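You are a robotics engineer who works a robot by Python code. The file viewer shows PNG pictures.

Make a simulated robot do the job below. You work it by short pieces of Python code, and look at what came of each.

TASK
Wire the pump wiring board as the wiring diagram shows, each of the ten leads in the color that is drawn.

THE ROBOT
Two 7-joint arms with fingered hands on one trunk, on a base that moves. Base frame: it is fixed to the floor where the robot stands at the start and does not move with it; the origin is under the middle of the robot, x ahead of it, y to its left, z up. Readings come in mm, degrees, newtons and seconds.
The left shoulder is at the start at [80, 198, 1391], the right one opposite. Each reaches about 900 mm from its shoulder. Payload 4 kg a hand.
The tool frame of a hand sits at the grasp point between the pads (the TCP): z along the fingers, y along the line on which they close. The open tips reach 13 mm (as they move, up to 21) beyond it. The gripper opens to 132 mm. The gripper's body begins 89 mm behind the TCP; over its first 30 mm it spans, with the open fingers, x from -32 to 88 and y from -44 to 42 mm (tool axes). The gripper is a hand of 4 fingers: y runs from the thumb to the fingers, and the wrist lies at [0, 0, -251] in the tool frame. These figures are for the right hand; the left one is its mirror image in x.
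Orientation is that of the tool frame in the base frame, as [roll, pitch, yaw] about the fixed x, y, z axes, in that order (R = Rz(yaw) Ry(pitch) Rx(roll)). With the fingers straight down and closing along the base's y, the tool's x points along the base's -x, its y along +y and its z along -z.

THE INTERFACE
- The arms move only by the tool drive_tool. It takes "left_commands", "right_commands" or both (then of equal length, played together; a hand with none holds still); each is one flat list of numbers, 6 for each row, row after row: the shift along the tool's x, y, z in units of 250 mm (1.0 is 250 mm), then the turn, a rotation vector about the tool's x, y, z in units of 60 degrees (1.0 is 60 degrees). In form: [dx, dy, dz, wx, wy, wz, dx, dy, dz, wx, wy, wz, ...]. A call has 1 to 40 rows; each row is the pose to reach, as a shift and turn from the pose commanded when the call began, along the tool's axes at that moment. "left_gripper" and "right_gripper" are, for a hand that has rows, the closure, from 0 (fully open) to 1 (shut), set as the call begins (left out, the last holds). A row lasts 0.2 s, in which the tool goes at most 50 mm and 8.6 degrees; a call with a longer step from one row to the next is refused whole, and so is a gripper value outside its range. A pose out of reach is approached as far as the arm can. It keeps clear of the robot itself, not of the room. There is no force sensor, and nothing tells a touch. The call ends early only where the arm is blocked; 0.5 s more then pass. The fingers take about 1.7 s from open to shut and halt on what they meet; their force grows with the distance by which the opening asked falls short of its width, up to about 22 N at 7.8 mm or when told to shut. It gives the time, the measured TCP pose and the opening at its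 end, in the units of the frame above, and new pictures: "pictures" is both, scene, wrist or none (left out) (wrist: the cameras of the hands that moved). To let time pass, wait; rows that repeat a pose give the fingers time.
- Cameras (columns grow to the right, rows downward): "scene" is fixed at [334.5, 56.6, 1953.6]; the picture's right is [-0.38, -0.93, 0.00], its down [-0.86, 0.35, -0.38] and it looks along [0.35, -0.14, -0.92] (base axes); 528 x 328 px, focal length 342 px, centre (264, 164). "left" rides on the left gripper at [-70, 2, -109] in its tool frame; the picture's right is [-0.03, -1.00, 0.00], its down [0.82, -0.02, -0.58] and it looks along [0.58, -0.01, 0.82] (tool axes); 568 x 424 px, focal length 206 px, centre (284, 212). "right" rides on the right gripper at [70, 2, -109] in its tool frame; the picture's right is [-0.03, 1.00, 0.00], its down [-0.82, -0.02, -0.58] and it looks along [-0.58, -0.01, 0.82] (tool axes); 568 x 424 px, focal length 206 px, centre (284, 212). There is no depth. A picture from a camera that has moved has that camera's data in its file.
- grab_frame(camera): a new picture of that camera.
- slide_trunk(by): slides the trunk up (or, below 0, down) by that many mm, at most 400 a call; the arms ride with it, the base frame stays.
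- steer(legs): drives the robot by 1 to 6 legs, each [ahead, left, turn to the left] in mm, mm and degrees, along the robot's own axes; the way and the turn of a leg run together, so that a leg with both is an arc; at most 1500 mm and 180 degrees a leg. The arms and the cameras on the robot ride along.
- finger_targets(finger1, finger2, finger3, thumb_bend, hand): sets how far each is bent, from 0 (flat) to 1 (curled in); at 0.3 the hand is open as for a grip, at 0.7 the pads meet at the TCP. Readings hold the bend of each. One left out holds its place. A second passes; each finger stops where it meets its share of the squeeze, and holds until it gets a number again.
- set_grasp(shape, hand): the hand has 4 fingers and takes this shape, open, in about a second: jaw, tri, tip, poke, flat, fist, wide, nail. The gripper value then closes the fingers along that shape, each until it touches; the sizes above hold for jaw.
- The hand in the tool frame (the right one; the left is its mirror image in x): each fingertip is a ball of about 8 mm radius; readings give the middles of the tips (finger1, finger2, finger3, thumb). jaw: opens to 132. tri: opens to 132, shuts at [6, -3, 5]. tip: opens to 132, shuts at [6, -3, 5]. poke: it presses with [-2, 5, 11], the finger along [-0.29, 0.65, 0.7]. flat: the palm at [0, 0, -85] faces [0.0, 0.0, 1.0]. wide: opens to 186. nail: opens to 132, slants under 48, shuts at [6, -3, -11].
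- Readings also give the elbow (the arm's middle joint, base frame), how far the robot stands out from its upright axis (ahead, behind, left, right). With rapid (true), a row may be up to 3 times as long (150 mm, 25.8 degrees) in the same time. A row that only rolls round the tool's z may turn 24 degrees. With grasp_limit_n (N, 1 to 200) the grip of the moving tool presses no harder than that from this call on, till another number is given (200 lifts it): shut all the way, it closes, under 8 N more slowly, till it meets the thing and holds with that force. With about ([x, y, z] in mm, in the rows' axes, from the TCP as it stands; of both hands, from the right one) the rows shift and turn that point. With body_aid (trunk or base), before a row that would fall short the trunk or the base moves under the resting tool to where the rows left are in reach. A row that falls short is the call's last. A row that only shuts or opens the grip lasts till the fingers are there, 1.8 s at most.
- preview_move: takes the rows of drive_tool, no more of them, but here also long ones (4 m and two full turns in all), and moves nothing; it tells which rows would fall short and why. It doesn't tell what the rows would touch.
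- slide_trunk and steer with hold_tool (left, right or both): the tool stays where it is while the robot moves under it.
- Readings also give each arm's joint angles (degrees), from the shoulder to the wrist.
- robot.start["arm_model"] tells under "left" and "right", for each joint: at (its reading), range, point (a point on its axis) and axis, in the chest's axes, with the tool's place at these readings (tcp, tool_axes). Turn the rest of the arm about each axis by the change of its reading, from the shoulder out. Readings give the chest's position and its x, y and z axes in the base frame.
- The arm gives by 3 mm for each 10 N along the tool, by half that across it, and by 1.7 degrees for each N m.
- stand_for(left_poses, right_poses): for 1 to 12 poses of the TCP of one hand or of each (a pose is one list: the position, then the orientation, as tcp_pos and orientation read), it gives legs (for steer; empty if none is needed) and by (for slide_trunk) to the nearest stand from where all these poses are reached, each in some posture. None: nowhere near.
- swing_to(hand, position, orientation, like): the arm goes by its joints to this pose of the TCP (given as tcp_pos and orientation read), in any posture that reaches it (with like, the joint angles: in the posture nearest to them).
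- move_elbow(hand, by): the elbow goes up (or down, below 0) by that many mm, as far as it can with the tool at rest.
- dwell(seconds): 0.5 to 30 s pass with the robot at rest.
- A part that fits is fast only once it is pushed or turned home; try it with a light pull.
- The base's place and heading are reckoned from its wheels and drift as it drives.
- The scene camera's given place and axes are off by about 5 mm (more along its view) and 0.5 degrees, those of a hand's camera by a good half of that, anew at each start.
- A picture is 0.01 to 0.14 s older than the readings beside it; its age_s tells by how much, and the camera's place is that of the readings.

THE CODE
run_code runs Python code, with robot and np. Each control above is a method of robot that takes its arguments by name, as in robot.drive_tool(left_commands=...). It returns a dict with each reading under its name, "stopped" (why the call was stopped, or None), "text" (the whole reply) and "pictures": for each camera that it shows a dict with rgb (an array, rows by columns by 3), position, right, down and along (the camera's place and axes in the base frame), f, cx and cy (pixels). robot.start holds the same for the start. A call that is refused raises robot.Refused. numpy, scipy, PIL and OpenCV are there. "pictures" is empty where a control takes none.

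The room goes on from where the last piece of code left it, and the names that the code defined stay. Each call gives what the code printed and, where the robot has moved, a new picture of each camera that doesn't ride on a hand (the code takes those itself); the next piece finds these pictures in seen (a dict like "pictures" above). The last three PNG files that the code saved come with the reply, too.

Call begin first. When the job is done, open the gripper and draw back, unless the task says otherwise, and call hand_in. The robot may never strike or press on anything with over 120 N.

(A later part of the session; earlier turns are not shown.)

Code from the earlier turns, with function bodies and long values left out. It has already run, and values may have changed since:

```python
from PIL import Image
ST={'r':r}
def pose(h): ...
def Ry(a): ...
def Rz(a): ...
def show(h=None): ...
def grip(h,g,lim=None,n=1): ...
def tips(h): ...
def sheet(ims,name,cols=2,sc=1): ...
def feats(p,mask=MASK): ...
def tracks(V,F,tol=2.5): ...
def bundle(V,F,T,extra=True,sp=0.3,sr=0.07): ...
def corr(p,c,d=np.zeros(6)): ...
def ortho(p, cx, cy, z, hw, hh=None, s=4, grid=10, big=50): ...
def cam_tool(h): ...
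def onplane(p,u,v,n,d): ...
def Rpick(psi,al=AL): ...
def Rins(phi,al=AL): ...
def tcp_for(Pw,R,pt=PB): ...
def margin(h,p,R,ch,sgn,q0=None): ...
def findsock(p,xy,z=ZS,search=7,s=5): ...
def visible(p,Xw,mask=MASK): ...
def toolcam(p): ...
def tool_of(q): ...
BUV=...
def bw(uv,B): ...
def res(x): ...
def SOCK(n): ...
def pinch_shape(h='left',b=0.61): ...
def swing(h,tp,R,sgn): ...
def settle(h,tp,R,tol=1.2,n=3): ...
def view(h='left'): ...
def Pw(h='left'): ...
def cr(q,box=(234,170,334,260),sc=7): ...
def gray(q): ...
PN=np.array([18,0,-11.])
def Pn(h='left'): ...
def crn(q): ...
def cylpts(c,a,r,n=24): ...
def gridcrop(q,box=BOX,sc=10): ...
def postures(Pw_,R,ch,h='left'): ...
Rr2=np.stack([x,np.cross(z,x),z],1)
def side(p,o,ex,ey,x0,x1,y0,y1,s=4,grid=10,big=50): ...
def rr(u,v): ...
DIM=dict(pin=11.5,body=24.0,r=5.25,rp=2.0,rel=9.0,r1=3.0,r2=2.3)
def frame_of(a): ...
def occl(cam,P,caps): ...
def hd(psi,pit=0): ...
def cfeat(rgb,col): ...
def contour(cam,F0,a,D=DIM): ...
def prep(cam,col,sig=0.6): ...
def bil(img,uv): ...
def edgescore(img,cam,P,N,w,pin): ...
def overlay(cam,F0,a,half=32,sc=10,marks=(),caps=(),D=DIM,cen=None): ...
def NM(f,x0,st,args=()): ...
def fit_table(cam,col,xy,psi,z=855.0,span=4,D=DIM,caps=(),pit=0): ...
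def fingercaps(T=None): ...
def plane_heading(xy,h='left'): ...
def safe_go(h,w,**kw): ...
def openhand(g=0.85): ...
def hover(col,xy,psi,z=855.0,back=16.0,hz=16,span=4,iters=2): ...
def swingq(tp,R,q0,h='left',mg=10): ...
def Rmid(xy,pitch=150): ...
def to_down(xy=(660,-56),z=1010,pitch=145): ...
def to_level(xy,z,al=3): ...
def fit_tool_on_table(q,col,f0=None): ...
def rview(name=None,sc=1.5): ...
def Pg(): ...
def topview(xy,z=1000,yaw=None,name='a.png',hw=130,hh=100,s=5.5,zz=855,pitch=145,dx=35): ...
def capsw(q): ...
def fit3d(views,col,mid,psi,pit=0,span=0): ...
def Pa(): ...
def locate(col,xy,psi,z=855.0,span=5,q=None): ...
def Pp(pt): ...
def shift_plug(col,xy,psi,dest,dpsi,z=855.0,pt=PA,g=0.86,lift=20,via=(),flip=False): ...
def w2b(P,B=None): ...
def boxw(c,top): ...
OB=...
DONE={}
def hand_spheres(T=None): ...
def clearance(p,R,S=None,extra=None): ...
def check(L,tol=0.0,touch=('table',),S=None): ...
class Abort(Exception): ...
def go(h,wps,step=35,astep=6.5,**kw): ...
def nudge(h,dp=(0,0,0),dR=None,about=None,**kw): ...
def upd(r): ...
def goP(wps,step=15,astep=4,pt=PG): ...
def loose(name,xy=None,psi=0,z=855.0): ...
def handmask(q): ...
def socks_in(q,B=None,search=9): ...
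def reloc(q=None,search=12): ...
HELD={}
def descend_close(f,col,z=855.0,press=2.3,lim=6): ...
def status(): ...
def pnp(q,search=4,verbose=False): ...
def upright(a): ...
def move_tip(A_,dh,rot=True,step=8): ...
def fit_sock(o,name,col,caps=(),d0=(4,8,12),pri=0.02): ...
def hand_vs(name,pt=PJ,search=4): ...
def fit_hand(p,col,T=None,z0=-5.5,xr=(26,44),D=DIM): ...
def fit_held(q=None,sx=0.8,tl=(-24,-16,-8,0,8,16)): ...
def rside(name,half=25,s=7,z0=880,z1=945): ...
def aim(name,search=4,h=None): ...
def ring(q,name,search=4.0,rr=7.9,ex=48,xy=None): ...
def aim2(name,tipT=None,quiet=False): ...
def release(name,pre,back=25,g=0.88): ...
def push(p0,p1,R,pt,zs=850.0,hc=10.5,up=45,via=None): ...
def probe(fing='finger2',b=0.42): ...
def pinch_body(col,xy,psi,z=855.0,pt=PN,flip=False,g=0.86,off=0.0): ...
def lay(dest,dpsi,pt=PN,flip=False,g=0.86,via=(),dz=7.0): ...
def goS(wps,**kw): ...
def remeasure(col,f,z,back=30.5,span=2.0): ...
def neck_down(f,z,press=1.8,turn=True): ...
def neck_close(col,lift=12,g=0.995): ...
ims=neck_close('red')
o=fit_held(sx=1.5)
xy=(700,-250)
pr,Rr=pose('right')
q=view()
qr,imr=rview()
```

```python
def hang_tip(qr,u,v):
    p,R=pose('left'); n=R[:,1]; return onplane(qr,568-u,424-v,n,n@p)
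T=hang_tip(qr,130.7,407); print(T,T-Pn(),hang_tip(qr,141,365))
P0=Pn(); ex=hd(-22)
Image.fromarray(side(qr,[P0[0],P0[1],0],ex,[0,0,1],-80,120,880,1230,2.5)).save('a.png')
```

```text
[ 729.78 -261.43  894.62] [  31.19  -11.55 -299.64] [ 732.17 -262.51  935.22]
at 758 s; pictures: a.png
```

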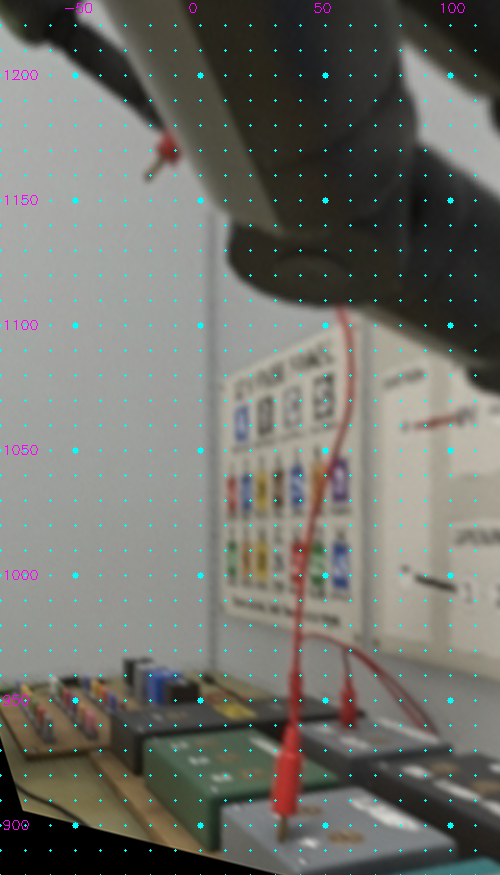

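```python
def rlook(P0=None,z0=870,z1=1000,half=70,s=4,cen=None):
    qr=view('right'); c=np.array(cen if cen is not None else Pn()); d=c-qr['position']; d[2]=0; d/=np.linalg.norm(d)
    return side(qr,[c[0],c[1],0],[d[1],-d[0],0],[0,0,1],-half,half,z0,z1,s)
xy=(700,-88); R=Rmid(xy,122)
goS([([700,-250,1230],pose('left')[1]),([692,-86,1230],R)],step=10,astep=3,pt=PN); upd(robot.dwell(seconds=2))
ims=[rlook(cen=(725,-88,0))]
goS([([692,-86,1195],R)],step=8,pt=PN); upd(robot.dwell(seconds=1.0)); ims.append(rlook(cen=(725,-88,0)))
q=view(); ims.append(q['rgb']); show('left')
sheet(ims,'a.png',cols=3)
```

```text
pose err [ 1.69  2.41 -1.34] 0.1 []
left [711.3, -89.8, 1203.8] [180.0, 58.0, 174.6] gap 0.1 J [-5.8, -19.0, 92.3, 66.5, 29.1, -98.0, 120.4] elb [275.4, -47.2, 1130.6]
at 770 s; pictures: scene, a.png
```

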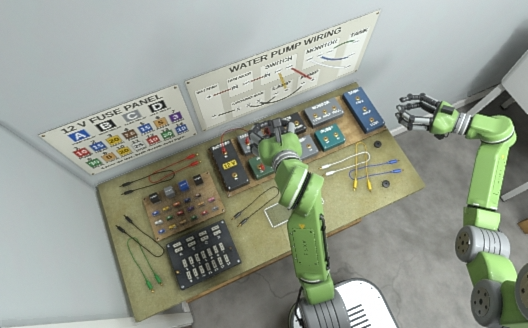

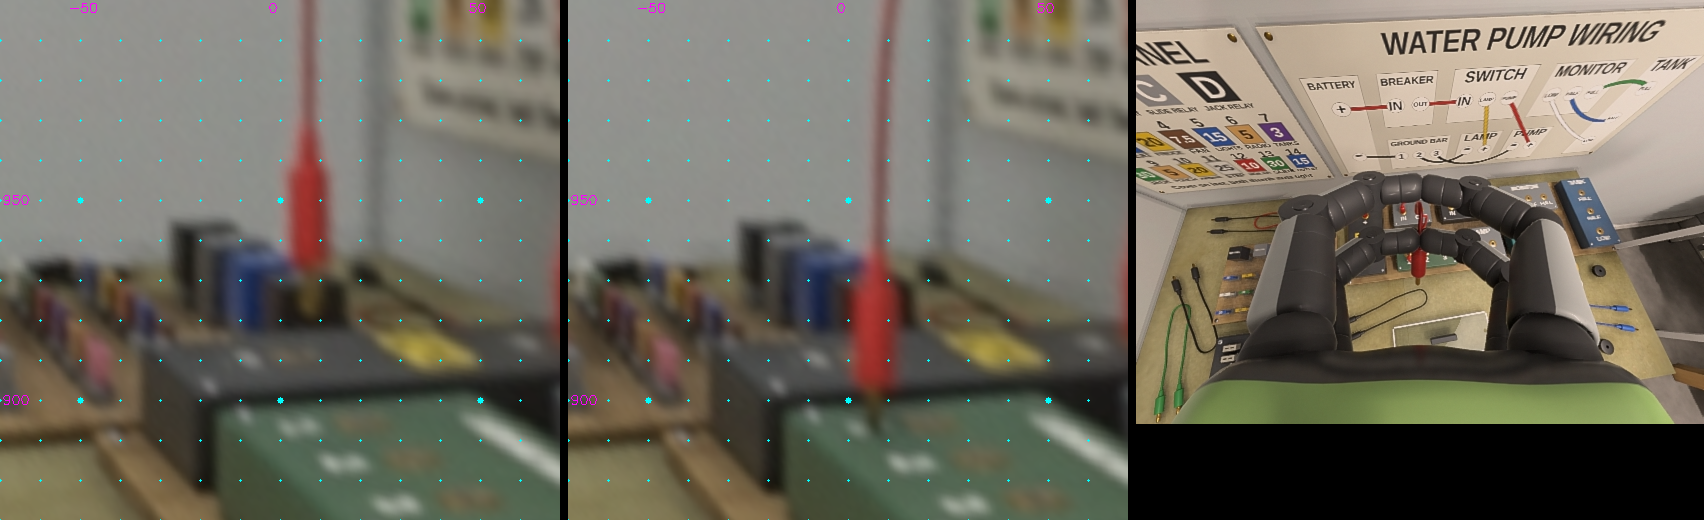

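```python
ims=[]
goP([([725,-98,1185],Rmid((725,-98),120)),([765,-112,1152],Rmid((765,-112),115))],step=8,astep=3,pt=PN); ims.append(rlook(cen=(745,-95,0)))
goP([([785,-135,1090],Rmid((785,-135),105)),([800,-168,1010],Rmid((800,-168),92))],step=12,astep=4,pt=PN); show('left')
ims.append(rlook(cen=(745,-95,0)))
o=fit_held(sx=1.5); ims+=[o['im'],o['q']['rgb']]
sheet(ims,'a.png')
```

```text
pose err [-0.98 -1.15 -3.21] 0.2 []
left [810.4, -171.5, 1024.4] [-178.9, 88.2, 169.3] gap 0.1 J [-11.6, -8.8, 47.2, 59.6, 3.1, -11.2, 92.6] elb [262.3, -55.5, 1025.2]
held: front,y,tilt,yaw,z [50.65 -0.16 -9.03  0.24 -6.18] tip [ 62.09   0.03 -13.19] 43.7
at 777 s; pictures: scene, a.png
```

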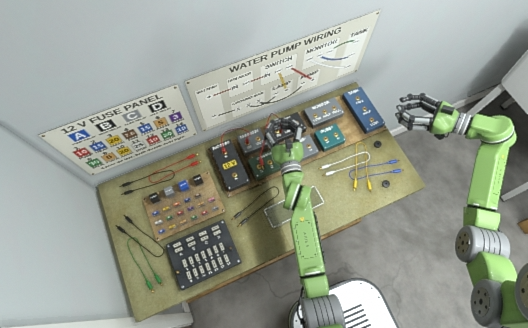

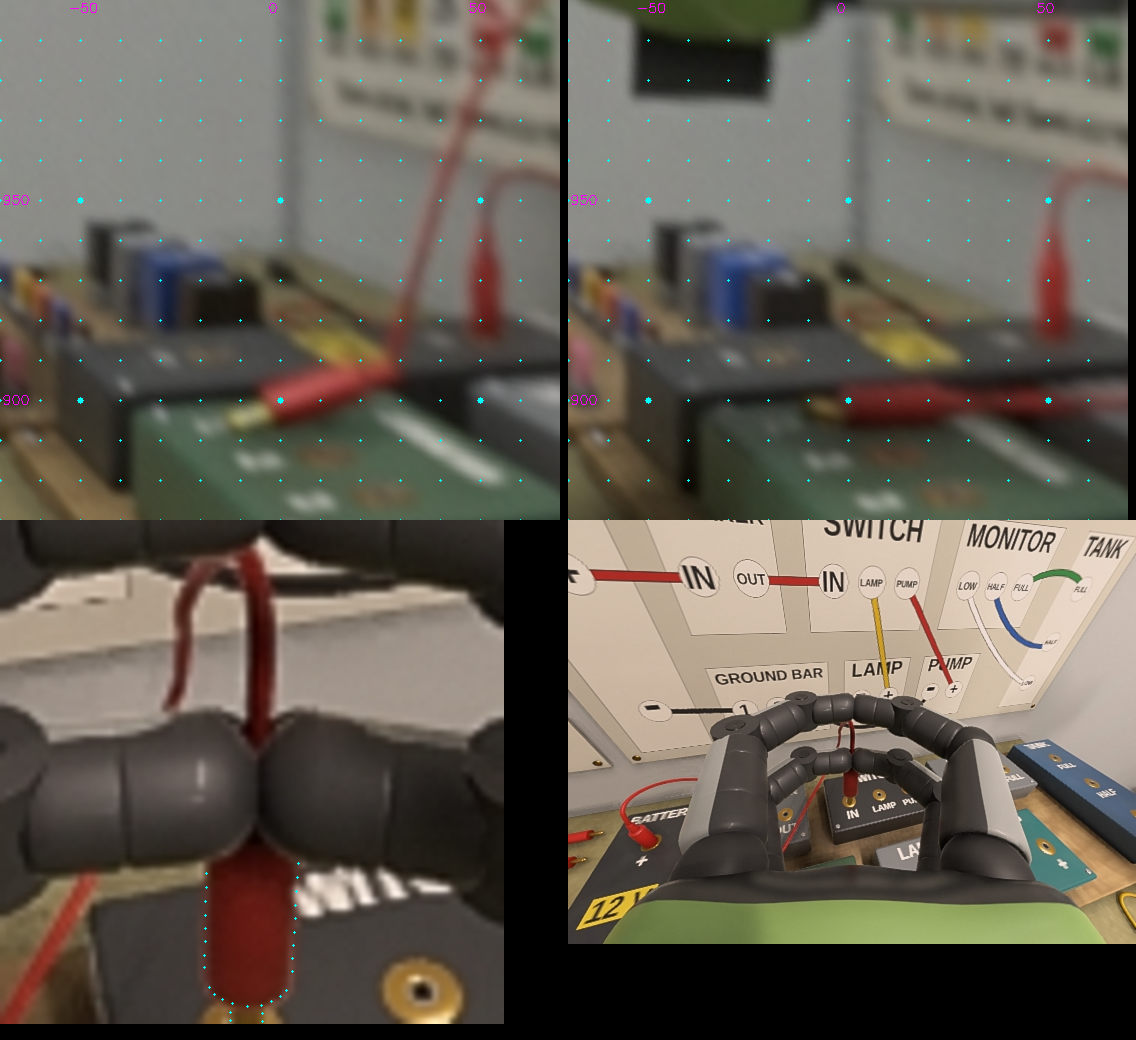

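```python
def approach(name,yaw=None,pitch=90,side_cam=True,bias=(0.2,0,0.8)):
    S=SOCK(name); R=Rmid(S[:2],pitch) if yaw is None else Rz(yaw)@Ry(pitch); tip=HELD['fit']['tip']
    goP([(S+[0,0,45],R),(S+[0,0,16],R)],step=12,pt=tip); upd(robot.dwell(seconds=0.5)); show('left')
    o=fit_held(sx=1.2); HELD['tip']=o['tip']+bias; HELD['neck']=np.array([18,o['x'][1],-6.8])
    A=aim2(name); ims=[o['im']]
    nudge('left',[A['e'][0],A['e'][1],A['e'][2]+7],step=4,hold=2); A=aim2(name)
    nudge('left',[A['e'][0],A['e'][1],A['e'][2]+3],step=4,hold=2); A=aim2(name)
    if np.linalg.norm(A['e'][:2])>0.8: nudge('left',[A['e'][0],A['e'][1],0],step=4,hold=2); A=aim2(name)
    ims.append(A['im'])
    if side_cam: ims.append(rside(name)[0])
    sheet(ims,'a.png',cols=3); return A
print(ST['r']['chest position'])
print(safe_go('right',[(np.array([740,-430,1020.]),Rz(-8)@Rr2),(np.array([765,-345,995.]),Rr2)],step=25)); show('right')
A=approach('SIN')
```

```text
[77.9, -232.5, 1302.8]
True
right [764.0, -342.8, 994.6] [179.0, 75.8, -121.7] gap 11.9 J [14.1, 12.4, 38.2, 45.9, -133.3, 90.4, -16.0] elb [338.5, -475.0, 1060.0]
left [859.2, -181.5, 970.0] [123.0, 89.7, 111.1] gap 0.1 J [-11.6, 8.7, 32.3, 44.3, -2.6, 5.5, 89.7] elb [316.2, -66.1, 1033.6]
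held: front,y,tilt,yaw,z [ 49.7   -0.08 -20.47   0.27  -2.93] tip [ 58.94   0.11 -18.21] 34.4
AIM SIN ring [ 0.6 -0.4] 43 | tip err [ 5.  -2.3] h 21.3 | neck err [-5.4  0.3] h 62.4
AIM SIN ring [-0.1 -0.8] 42 | tip err [-0.6 -0.6] h 7.5 | neck err [-11.   2.] h 48.6
AIM SIN ring [0.5 0.5] 46 | tip err [0.2 0.9] h 3.4 | neck err [-10.2   3.4] h 44.6
AIM SIN ring [ 1.2 -0.2] 46 | tip err [-1.2  0.6] h 2.7 | neck err [-11.6   3.2] h 43.9
at 786 s; pictures: scene, a.png
```

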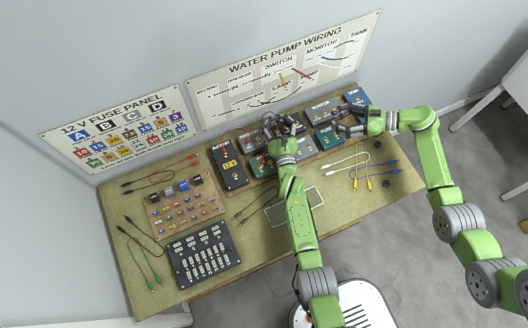

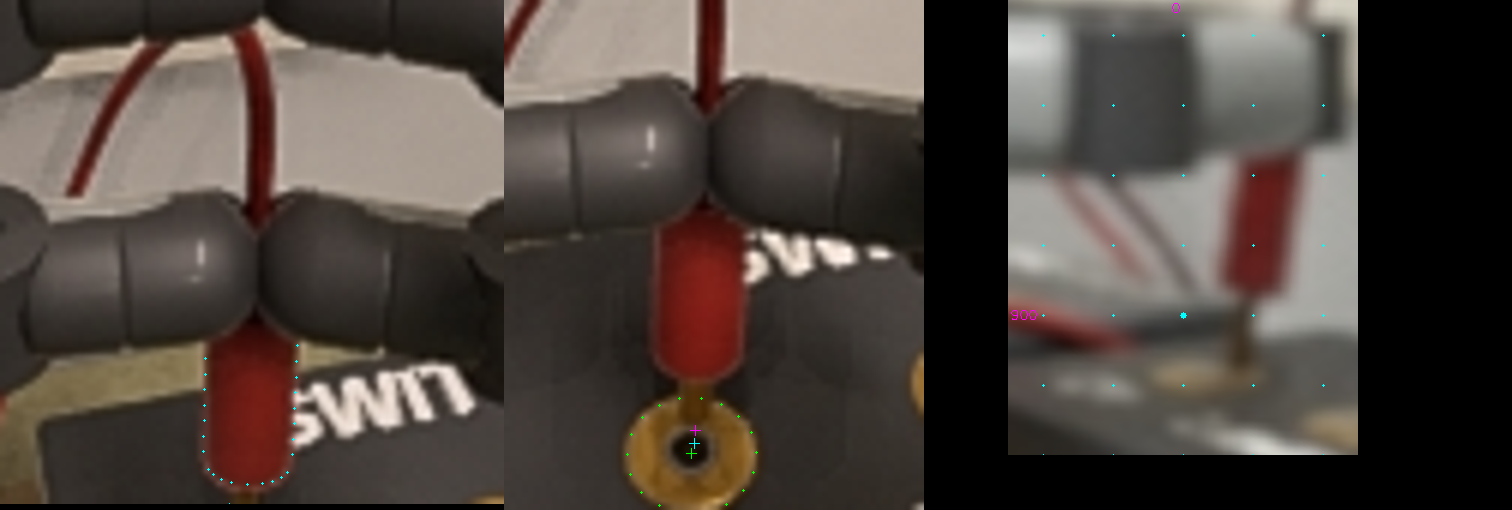

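```python
def fit_held(q=None,sx=0.6,tl=(-20,-14,-8,-2,4,10),zn=-6.6,sz=0.3):
    q=q or view(); cam=toolcam(q); img=prep(cam,HELD['col']); caps=fingercaps()
    T=np.array(ST['r']['left_fingertips']); yc=(T[1,1]+T[2,1])/2
    def par(x):
        a=np.array([1,np.tan(np.radians(x[3])),np.tan(np.radians(x[2]))]); a/=np.linalg.norm(a); return np.array([18,x[1],x[4]])+a*(x[0]-18),a
    def f(x,vis):
        P,N,w,pn=contour(cam,*par(x)); return -edgescore(img,cam,P,N,w*vis+1e-6,pn)+0.004*(x[2]+5)**2+0.005*x[3]**2+0.5*((x[4]-zn)/sz)**2+0.5*((x[0]-HELD['x0'])/sx)**2
    def visof(x): return occl(cam,contour(cam,*par(x))[0],caps)
    g=sorted((f(x,visof(x)),x) for x in [(HELD['x0'],yc+yy,tt,yw,zn) for yy in(-2,-1,0,1,2) for tt in np.arange(tl[0],tl[-1]+1,2.5) for yw in (-6,-3,0,3,6)])
    best=None
    for c in g[:3]:
        x=np.array(c[1],float)
        for k in range(2): s=NM(f,x,[.5,.6,3,2,.3],(visof(x),)); x=s.x
        if best is None or s.fun<best.fun: best=s
    x=best.x; F_,a=par(x); o=dict(F=F_,a=a,tip=F_+a*DIM['pin'],x=x,score=round(float(-best.fun),1),cam=cam,caps=caps,q=q)
    o['im']=overlay(cam,F_,a,42,6,caps=caps,cen=np.array([28,0,-6.])); print('held: front,y,tilt,yaw,z',x,'tip',o['tip'],o['score']); HELD['fit']=o; return o
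HELD['x0']=50.2
o=fit_held()
HELD['tip']=np.array([62.2,0.05,-12.4])
A=aim2('SIN'); nudge('left',[A['e'][0],A['e'][1],A['e'][2]+3],step=4,hold=2); A=aim2('SIN')
sheet([o['im'],A['im'],rside('SIN')[0]],'a.png',cols=3)
```

```text
held: front,y,tilt,yaw,z [50.48  0.01 -9.73 -0.05 -6.65] tip [ 61.84  -0.03 -14.17] 35.7
AIM SIN ring [ 1.2 -0.2] 43 | tip err [-6.1  1.7] h -0.3 | neck err [-11.6   3.2] h 43.9
AIM SIN ring [ 2.4 -0.4] 41 | tip err [ 0.5 -0.4] h 2.7 | neck err [-5.1  1.1] h 46.9
at 786 s; pictures: scene, a.png
```

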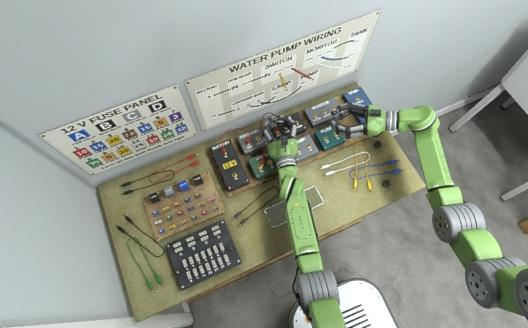

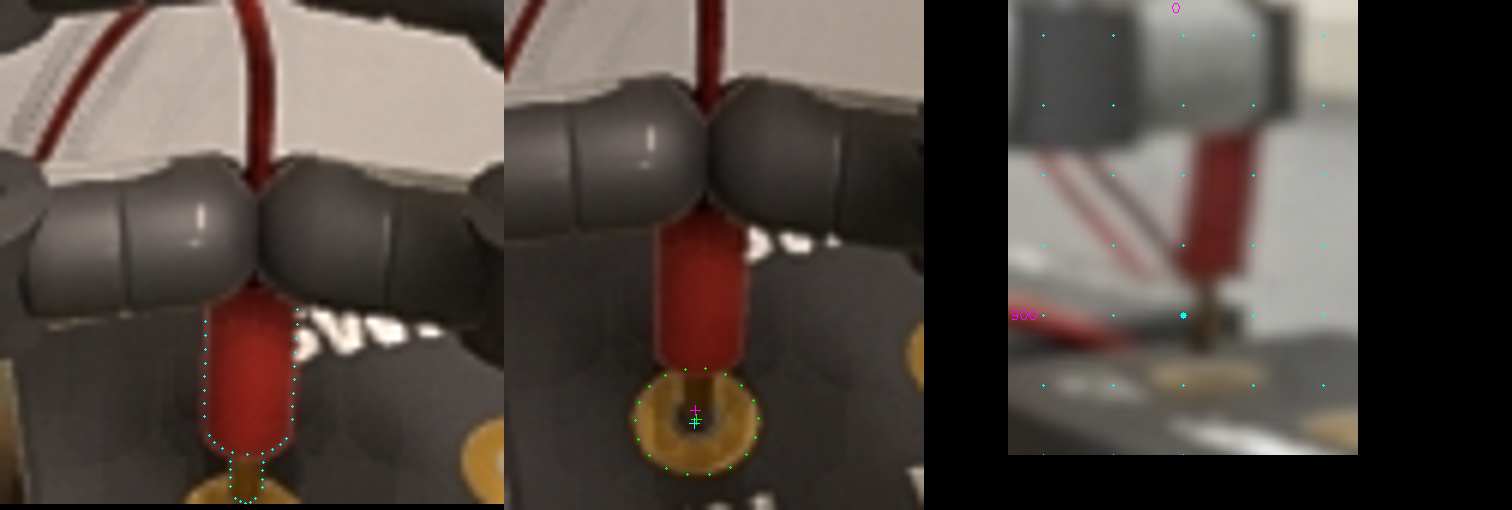

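```python
def push_home(name,A,dx=(0,0),maxpre=11.0,side_cam=True,n=12):
    if np.linalg.norm(A['e'][:2]+dx)>0.5: nudge('left',[A['e'][0]+dx[0],A['e'][1]+dx[1],0],step=3,hold=2); A=aim2(name)
    h0=-A['en'][2]; ht=-A['e'][2]; hin=h0-ht            # neck height when the tip is level with the socket
    cmd=h0; ims=[]; hs=[]
    nudge('left',[0,0,-(ht+2.0)],step=2,hold=2); cmd-=ht+2.0; A=aim2(name,quiet=True); ims.append(A['im'])
    for k in range(n):
        h=-A['en'][2]; pre=h-cmd; depth=hin-h; hs.append(h)
        print('k',k,'depth',round(depth,1),'neck h',round(h,1),'pre',round(pre,1),'neck err',A['en'][:2].round(1))
        if depth<2.2 and pre>4.5: print('NOT ENTERING'); break
        if h<32.8 and len(hs)>1 and abs(hs[-1]-hs[-2])<0.5 and pre>8.5: print('HOME'); break
        dxy=np.clip(A['en'][:2]*(0.25 if depth<2.5 else 0.6),-1.8,1.8); dz=float(np.clip(maxpre-pre,0,3))
        nudge('left',[dxy[0],dxy[1],-dz],step=3,hold=2); cmd-=dz; A=aim2(name,quiet=True)
        if k==2: ims.append(A['im'])
    ims.append(A['im'])
    if side_cam: ims.append(rside(name)[0])
    sheet(ims,'a.png',cols=4); ST['pre']=-A['en'][2]-cmd; return A
A=push_home('SIN',A,dx=(0.3,0))
```

```text
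AIM SIN ring [ 2.4 -0.3] 45 | tip err [-0.  -0.2] h 2.5 | neck err [-5.6  1.3] h 46.7
k 0 depth 0.3 neck h 43.9 pre 1.7 neck err [-5.5  1.2]
k 1 depth 2.0 neck h 42.2 pre 3.0 neck err [-4.7  1.5]
k 2 depth 4.3 neck h 39.9 pre 3.7 neck err [-3.6  1.1]
k 3 depth 5.4 neck h 38.8 pre 5.6 neck err [-2.4  0.7]
k 4 depth 6.8 neck h 37.4 pre 7.2 neck err [-2.   0.5]
k 5 depth 8.6 neck h 35.5 pre 8.4 neck err [-1.5  0.9]
k 6 depth 12.0 neck h 32.1 pre 7.6 neck err [0.4 0.2]
k 7 depth 12.9 neck h 31.3 pre 9.7 neck err [-0.1 -0.1]
k 8 depth 12.9 neck h 31.2 pre 11.0 neck err [-0. -0.]
HOME
at 796 s; pictures: scene, a.png
```

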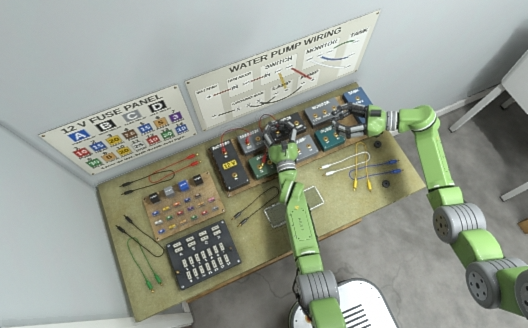

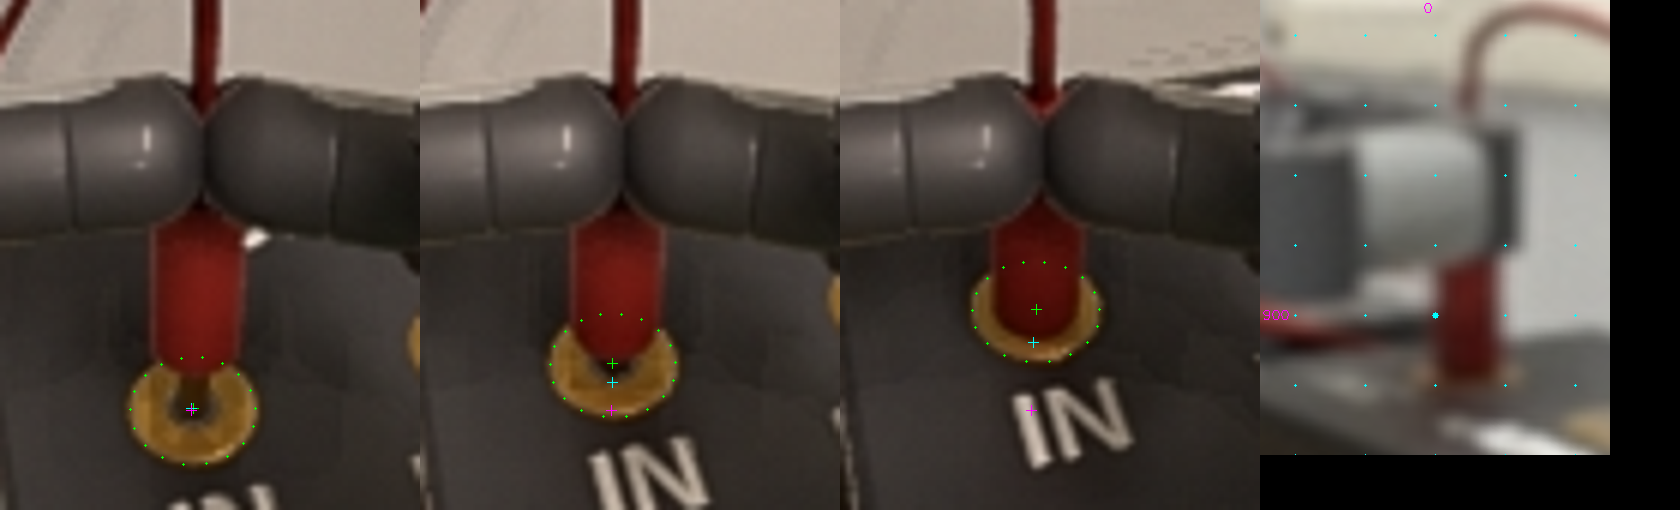

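```python
def after(name,xy,z=1015):
    q=release(name,ST['pre']); im=cr(q,(234,170,334,280),4)
    p,R=pose('left'); zb=R[:,2].copy(); zb[2]=0
    nudge('left',-zb*25+[0,0,65],step=15)
    if not to_down(xy,z): raise Abort()
    upd(robot.dwell(seconds=0.5)); return im,view()
im,q=after('SIN',(700,-100)); show('left'); print(ST['r']['chest position'])
sheet([im,ortho(q,790,-110,893,130,120,3.5)],'a.png')
```

```text
swing [  -7.   -1.   54.   73.   36. -110.  126.] -> [-6.9, -4.7, 61.0, 68.2, 34.7, -108.7, 125.1]
left [717.5, -102.6, 1021.6] [179.9, 34.8, 173.1] gap 16.0 J [-6.8, -4.8, 61.1, 68.2, 34.7, -108.7, 125.1] elb [299.8, -51.9, 1083.3]
[81.4, -231.8, 1316.0]
at 805 s; pictures: scene, a.png
```

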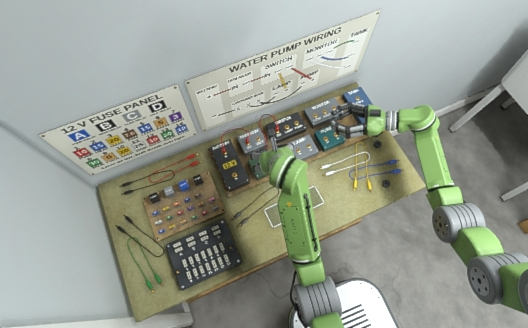

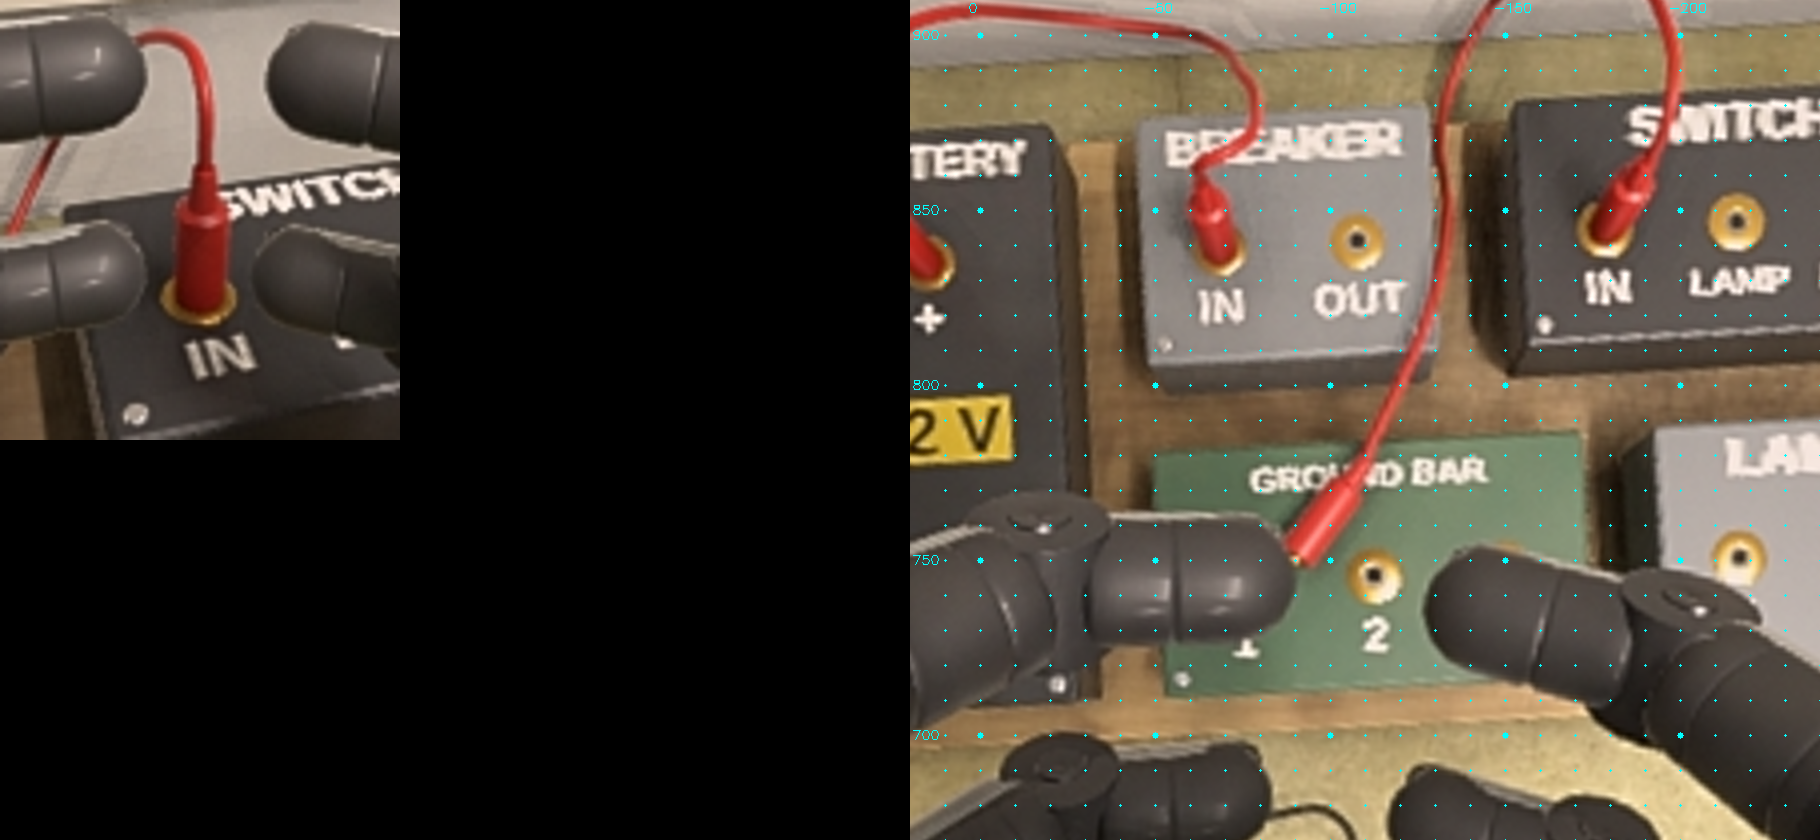

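```python
def trunk_to(z,hold='both'):
    d=z-ST['r']['chest position'][2]
    if abs(d)>8:
        r=upd(robot.slide_trunk(by=float(d),hold_tool=hold) if hold else robot.slide_trunk(by=float(d))); print('chest z',r['chest position'][2])
def pre_pick(col,xy,psi,z,mod=None,g=0.86):
    ST['touch']=('table',) if mod is None else ('table',)+tuple(mod)
    if abs(ST['r']['left_finger_gap']-18)>4 or ST['r']['left_shape']!='nail': openhand(g)
    f=hover(col,xy,psi,z=z,back=30.5)
    if f is None: raise Abort()
    if f['score']<22: Image.fromarray(f['im']).save('a.png'); print('bad fit'); raise Abort()
    im=f['im']; neck_down(f,z); f=remeasure(col,f,z); show('left'); f['im0']=im
    return f
f=locate('red',(760,-97),146,895.3,q=q)
trunk_to(1270)
f=pre_pick('red',f['mid'][:2],f['psi'],895.3,('gnd','brk'))
sheet([f['im0'],f['im']],'a.png')
```

```text
loc [759.82 -97.54 895.3 ] 144.0 49.7
chest z 1272.4
pose err [ 3.45  0.39 -3.3 ] 0.2 []
fit [763.51 -98.02 895.3 ] 143.4 score 42.6 err [ 2.91 -1.36] -0.5
fit [761.19 -97.56 895.3 ] 143.9 score 42.4 err [-1.19  0.14] 0.1
down [ 775.79 -108.39  897.33]
fit [762.2  -99.38 895.3 ] 141.2 score 39.6 err [ 1.17 -2.  ] -2.6
left [790.3, -119.0, 886.3] [179.8, -0.1, 143.7] gap 16.2 J [-7.5, 77.7, -11.8, 20.2, 32.4, -103.8, 94.0] elb [486.6, -78.7, 1196.7]
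at 815 s; pictures: scene, a.png
```

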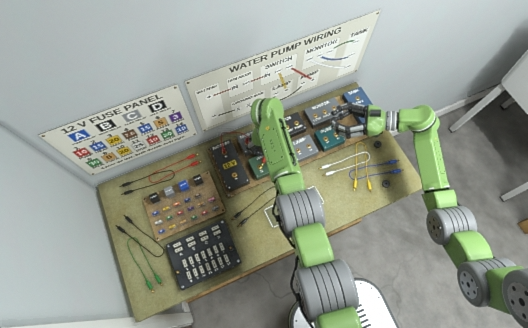

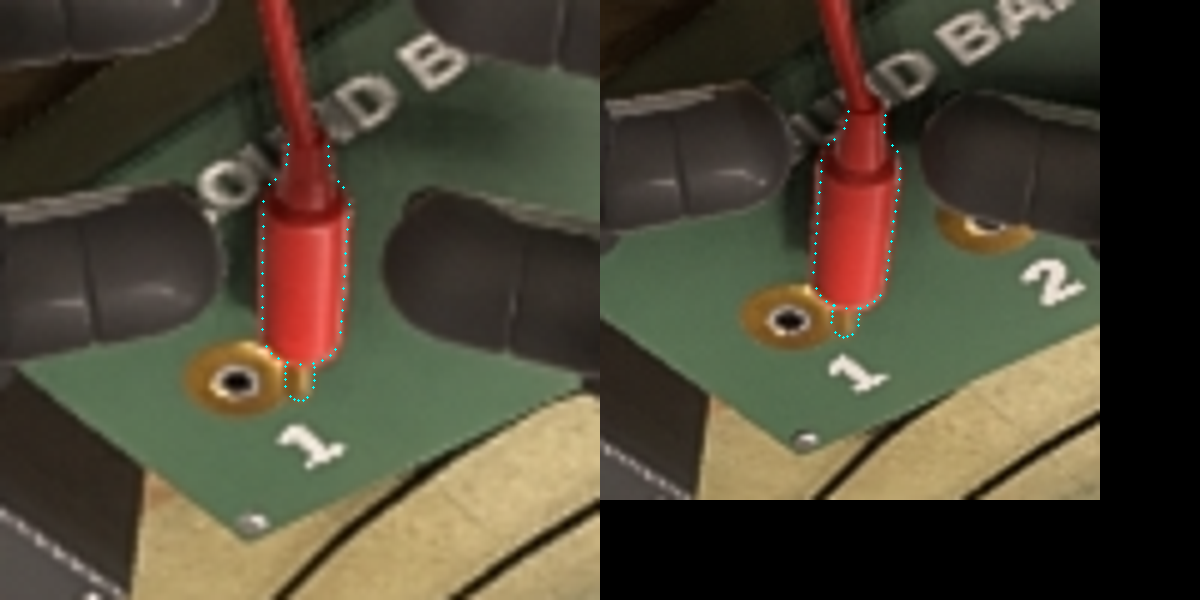

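```python
def fix_close(col,f,z):
    e=f['err'].copy(); e[2]=0; a=pose('left')[1][:,0]
    if abs(e@a)>1.0 or np.linalg.norm(e)>2.5:
        nudge('left',e+[0,0,2.5],step=4,hold=1); nudge('left',[0,0,-2.5],step=4,hold=1); f=remeasure(col,f,z)
    ims=neck_close(col); sheet(ims,'a.png',cols=3); ST['touch']=('table',)
def neck_close(col,lift=12,g=0.995):
    B0=(234,185,334,290); ims=[cr(view(),B0,4)]
    grip('left',g,6); upd(robot.dwell(seconds=0.6)); tips('left'); ims.append(cr(view(),B0,4))
    nudge('left',[0,0,lift],step=4,hold=1); grip('left',g,14); upd(robot.dwell(seconds=0.5)); tips('left')
    nudge('left',[0,0,20],step=7,hold=1); HELD.clear(); HELD.update(col=col,x0=50.2)
    o=fit_held(sx=1.2); return ims+[o['im']]
fix_close('red',f,895.3)
```

```text
fit [ 761.88 -101.67  895.3 ] 138.3 score 39.4 err [ 0.26 -2.37] -5.5
nail 0.2 [0.75, 0.74, 0.74, 0.62] [[-18.4, 5.8, -10.1], [18.2, 10.5, -10.8], [17.5, -10.1, -10.7], [-17.4, -6.8, -10.0]]
nail 0.2 [0.75, 0.74, 0.74, 0.62] [[-18.4, 5.8, -10.1], [18.2, 10.5, -10.8], [18.5, -8.9, -11.7], [-17.4, -6.8, -10.0]]
held: front,y,tilt,yaw,z [49.61  0.48  2.32 -4.05 -6.54] tip [61.46 -2.6  -4.78] 42.3
at 822 s; pictures: scene, a.png
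```

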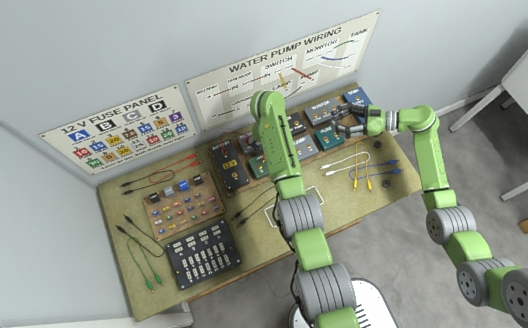

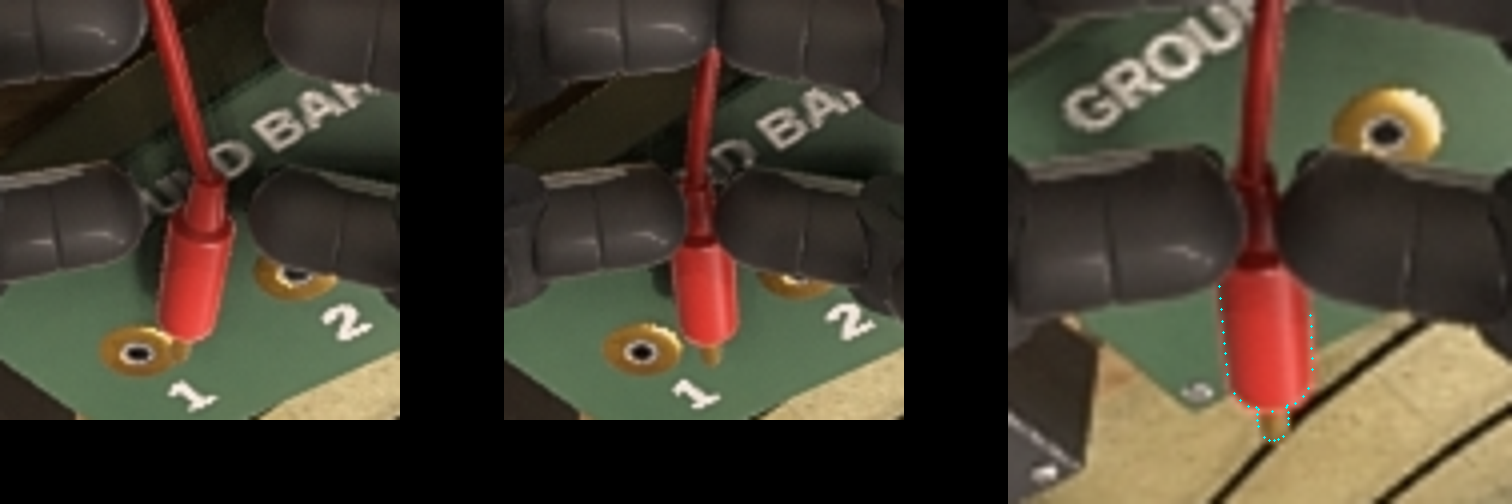

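```python
def level_at(xy,z=995,chest_z=1345,start=None):
    P=Pn(); ph=plane_heading(P[:2]); R0=pose('left')[1]; ps=np.degrees(np.arctan2(R0[1,0],R0[0,0]))
    d=((180+ph)-ps+180)%360-180
    goP([([P[0]-15,P[1],max(P[2],985)],Rpick(ps+d/2,-12)),([P[0]-20,P[1],max(P[2],1005)],Rmid(P[:2],145))],step=15,astep=5,pt=PN)
    trunk_to(chest_z)
    goS([([(P[0]+xy[0])/2-10,(P[1]+xy[1])/2,z+5],Rmid(xy,118)),([xy[0],xy[1],z],Rmid(xy,92))],step=15,astep=5,pt=PN); show('left'); tips('left')
level_at((800,-107))
o=fit_held(sx=1.2,sz=2.0); sheet([o['im'],rlook(z0=930,z1=1030,half=50,s=5),o['q']['rgb']],'a.png',cols=3)
```

```text
chest z 1339.7
left [813.7, -109.2, 1012.1] [-177.2, 88.2, 176.3] gap 0.2 J [-6.4, 9.9, 1.9, 85.8, 2.0, -10.6, 93.4] elb [257.1, -45.0, 1017.8]
nail 0.2 [0.75, 0.75, 0.75, 0.62] [[-17.0, 5.5, -10.7], [18.4, 8.1, -11.8], [17.7, -7.9, -11.4], [-17.6, -6.9, -9.6]]
held: front,y,tilt,yaw,z [50.24 -0.23  0.77  0.81 -4.44] tip [62.23  0.39 -3.84] 45.3
at 831 s; pictures: scene, a.png
```

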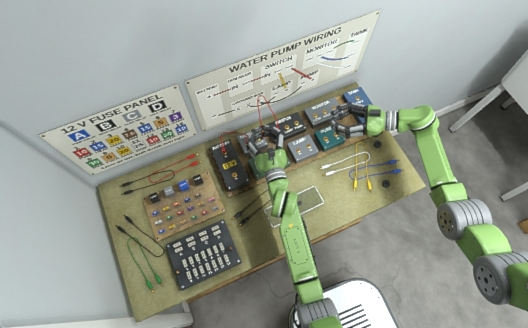

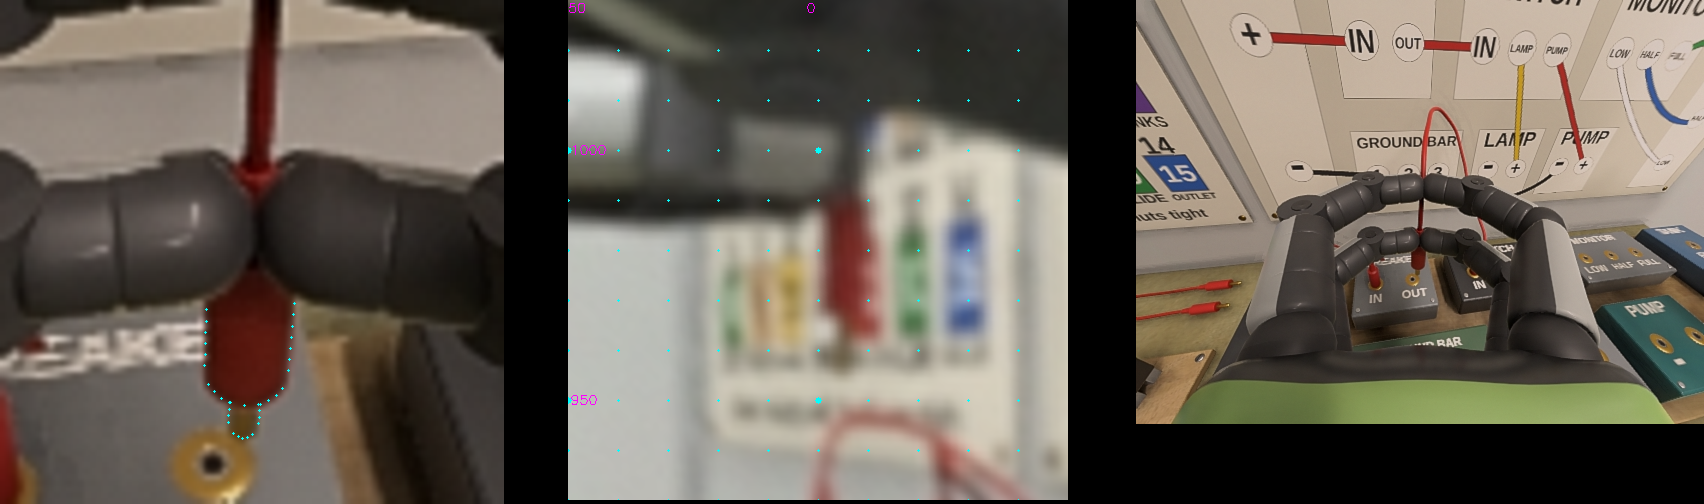

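```python
def approach(name,yaw=None,pitch=90,side_cam=True,bias=(0.1,0,0.8),sz=0.8):
    S=SOCK(name); R=Rmid(S[:2],pitch) if yaw is None else Rz(yaw)@Ry(pitch); tip=HELD['fit']['tip']; t0=tip.copy()
    print('clear at home',clearance(tcp_for(S+[0,0,31],R,np.array([18,HELD['fit']['x'][1],-6.8])),R)[:3])
    goP([(S+[0,0,45],R),(S+[0,0,16],R)],step=12,pt=tip); upd(robot.dwell(seconds=0.5)); show('left')
    o=fit_held(sx=0.7,sz=sz,zn=-6.2); HELD['tip']=o['tip']+bias; HELD['neck']=np.array([18,o['x'][1],-6.5])
    if np.linalg.norm(o['tip']-t0)>3: print('FIT CHANGED',t0)
    A=aim2(name); ims=[o['im']]
    nudge('left',[A['e'][0],A['e'][1],A['e'][2]+8],step=4,hold=2); A=aim2(name)
    nudge('left',[A['e'][0],A['e'][1],A['e'][2]+4],step=4,hold=2); A=aim2(name)
    if np.linalg.norm(A['e'][:2])>0.8: nudge('left',[A['e'][0]*.8,A['e'][1]*.8,0],step=4,hold=2); A=aim2(name)
    ims.append(A['im'])
    if side_cam: ims.append(rside(name)[0])
    sheet(ims,'a.png',cols=3); return A
A=approach('BOUT')
```

```text
clear at home [(-4.2, 'plug BIN', [18.0, 29.0, -20.0]), (11.9, 'handle', [0.0, 0.0, -245.0]), (14.5, 'gnd', [26.0, -37.0, -90.0])]
left [844.9, -108.5, 969.2] [-153.3, 89.6, -159.8] gap 0.2 J [-5.8, 19.5, -4.1, 70.6, -6.0, 4.4, 93.9] elb [290.3, -49.7, 1031.4]
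held: front,y,tilt,yaw,z [49.96 -0.17  2.04  0.76 -5.48] tip [61.93  0.42 -3.92] 44.2
AIM BOUT ring [ 0.4 -0.7] 45 | tip err [1.9 0.3] h 17.1 | neck err [5.1 0.4] h 61.2
AIM BOUT ring [ 1.1 -0.6] 47 | tip err [-0.3 -0.8] h 8.3 | neck err [ 3.  -0.6] h 52.4
AIM BOUT ring [ 1.3 -0.2] 46 | tip err [-0.1  0.1] h 3.8 | neck err [3.1 0.3] h 47.9
at 836 s; pictures: scene, a.png
```

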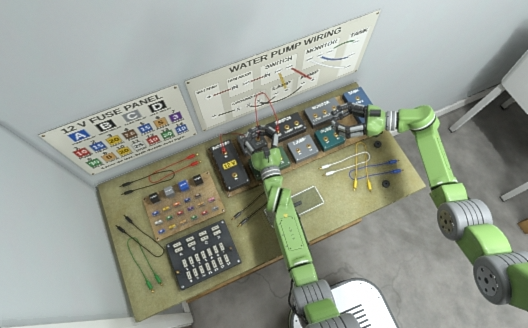

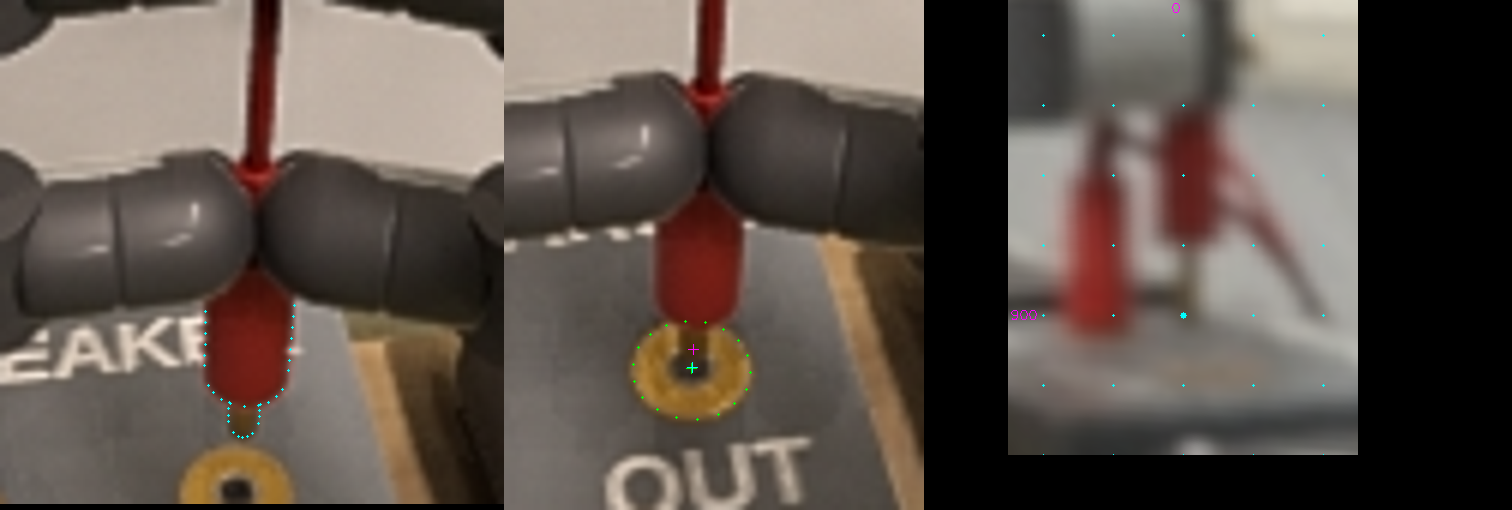

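```python
def clearance(p,R,S=None,extra=None):
    S=hand_spheres() if S is None else S; b=w2b(p+S[:,:3]@R.T); out=[]
    O=dict(OB); O.update(extra or {})
    for k,(u0,u1,v0,v1,top) in O.items():
        d=np.c_[np.maximum(u0-b[:,0],b[:,0]-u1),np.maximum(v0-b[:,1],b[:,1]-v1),b[:,2]-top]
        dist=np.linalg.norm(np.maximum(d,0),axis=1)+np.minimum(d.max(1),0)-S[:,3]; i=dist.argmin(); out.append((round(float(dist[i]),1),k,S[i,:3].round().tolist()))
    for n in DONE:
        rho=np.hypot(b[:,0]-BUV[n][0],b[:,1]-BUV[n][1]); ds=[]
        for r,top in((5.25,914.5),(2.8,923.5)):
            d=np.c_[rho-r,b[:,2]-top]; ds.append(np.linalg.norm(np.maximum(d,0),axis=1)+np.minimum(d.max(1),0)-S[:,3])
        dist=np.minimum(*ds); i=dist.argmin(); out.append((round(float(dist[i]),1),'plug '+n,S[i,:3].round().tolist()))
    return sorted(out)
HELD['tip']=np.array([58.6,0.4,-6.2])
S=SOCK('BOUT')
for yw in(-6,0,6,12):
    R=Rz(yw)@Ry(90); print(yw,clearance(tcp_for(S+[0,0,28.5],R,HELD['neck']),R)[:2])
nudge('left',[0,0,2],Rz(10),HELD['tip'],hold=2); show('left')
A=aim2('BOUT'); nudge('left',[A['e'][0],A['e'][1],A['e'][2]+3.5],step=4,hold=2); A=aim2('BOUT')
sheet([A['im'],rside('BOUT')[0],cr(A['q'],(184,190,344,300),4)],'a.png',cols=3)
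```

```text
-6 [(-1.1, 'plug BIN', [18.0, 29.0, -20.0]), (9.3, 'handle', [0.0, 0.0, -245.0])]
0 [(1.7, 'plug BIN', [18.0, 29.0, -20.0]), (4.8, 'handle', [0.0, 0.0, -245.0])]
6 [(4.8, 'plug BIN', [18.0, 29.0, -20.0]), (4.9, 'handle', [0.0, 0.0, -245.0])]
12 [(5.7, 'handle', [0.0, 0.0, -245.0]), (8.1, 'plug BIN', [18.0, 29.0, -20.0])]
left [847.9, -106.5, 957.0] [-66.6, 90.0, -63.2] gap 0.2 J [-11.2, 20.8, -0.3, 59.4, 50.9, 21.0, 29.9] elb [309.9, -63.8, 1046.2]
AIM BOUT ring [ 0.5 -0.1] 46 | tip err [ 1.4 -0.5] h 7.9 | neck err [1.7 0.1] h 48.5
AIM BOUT ring [-0.4  0.5] 47 | tip err [0.5 0.3] h 5.0 | neck err [0.7 0.9] h 45.6
at 838 s; pictures: scene, a.png
```

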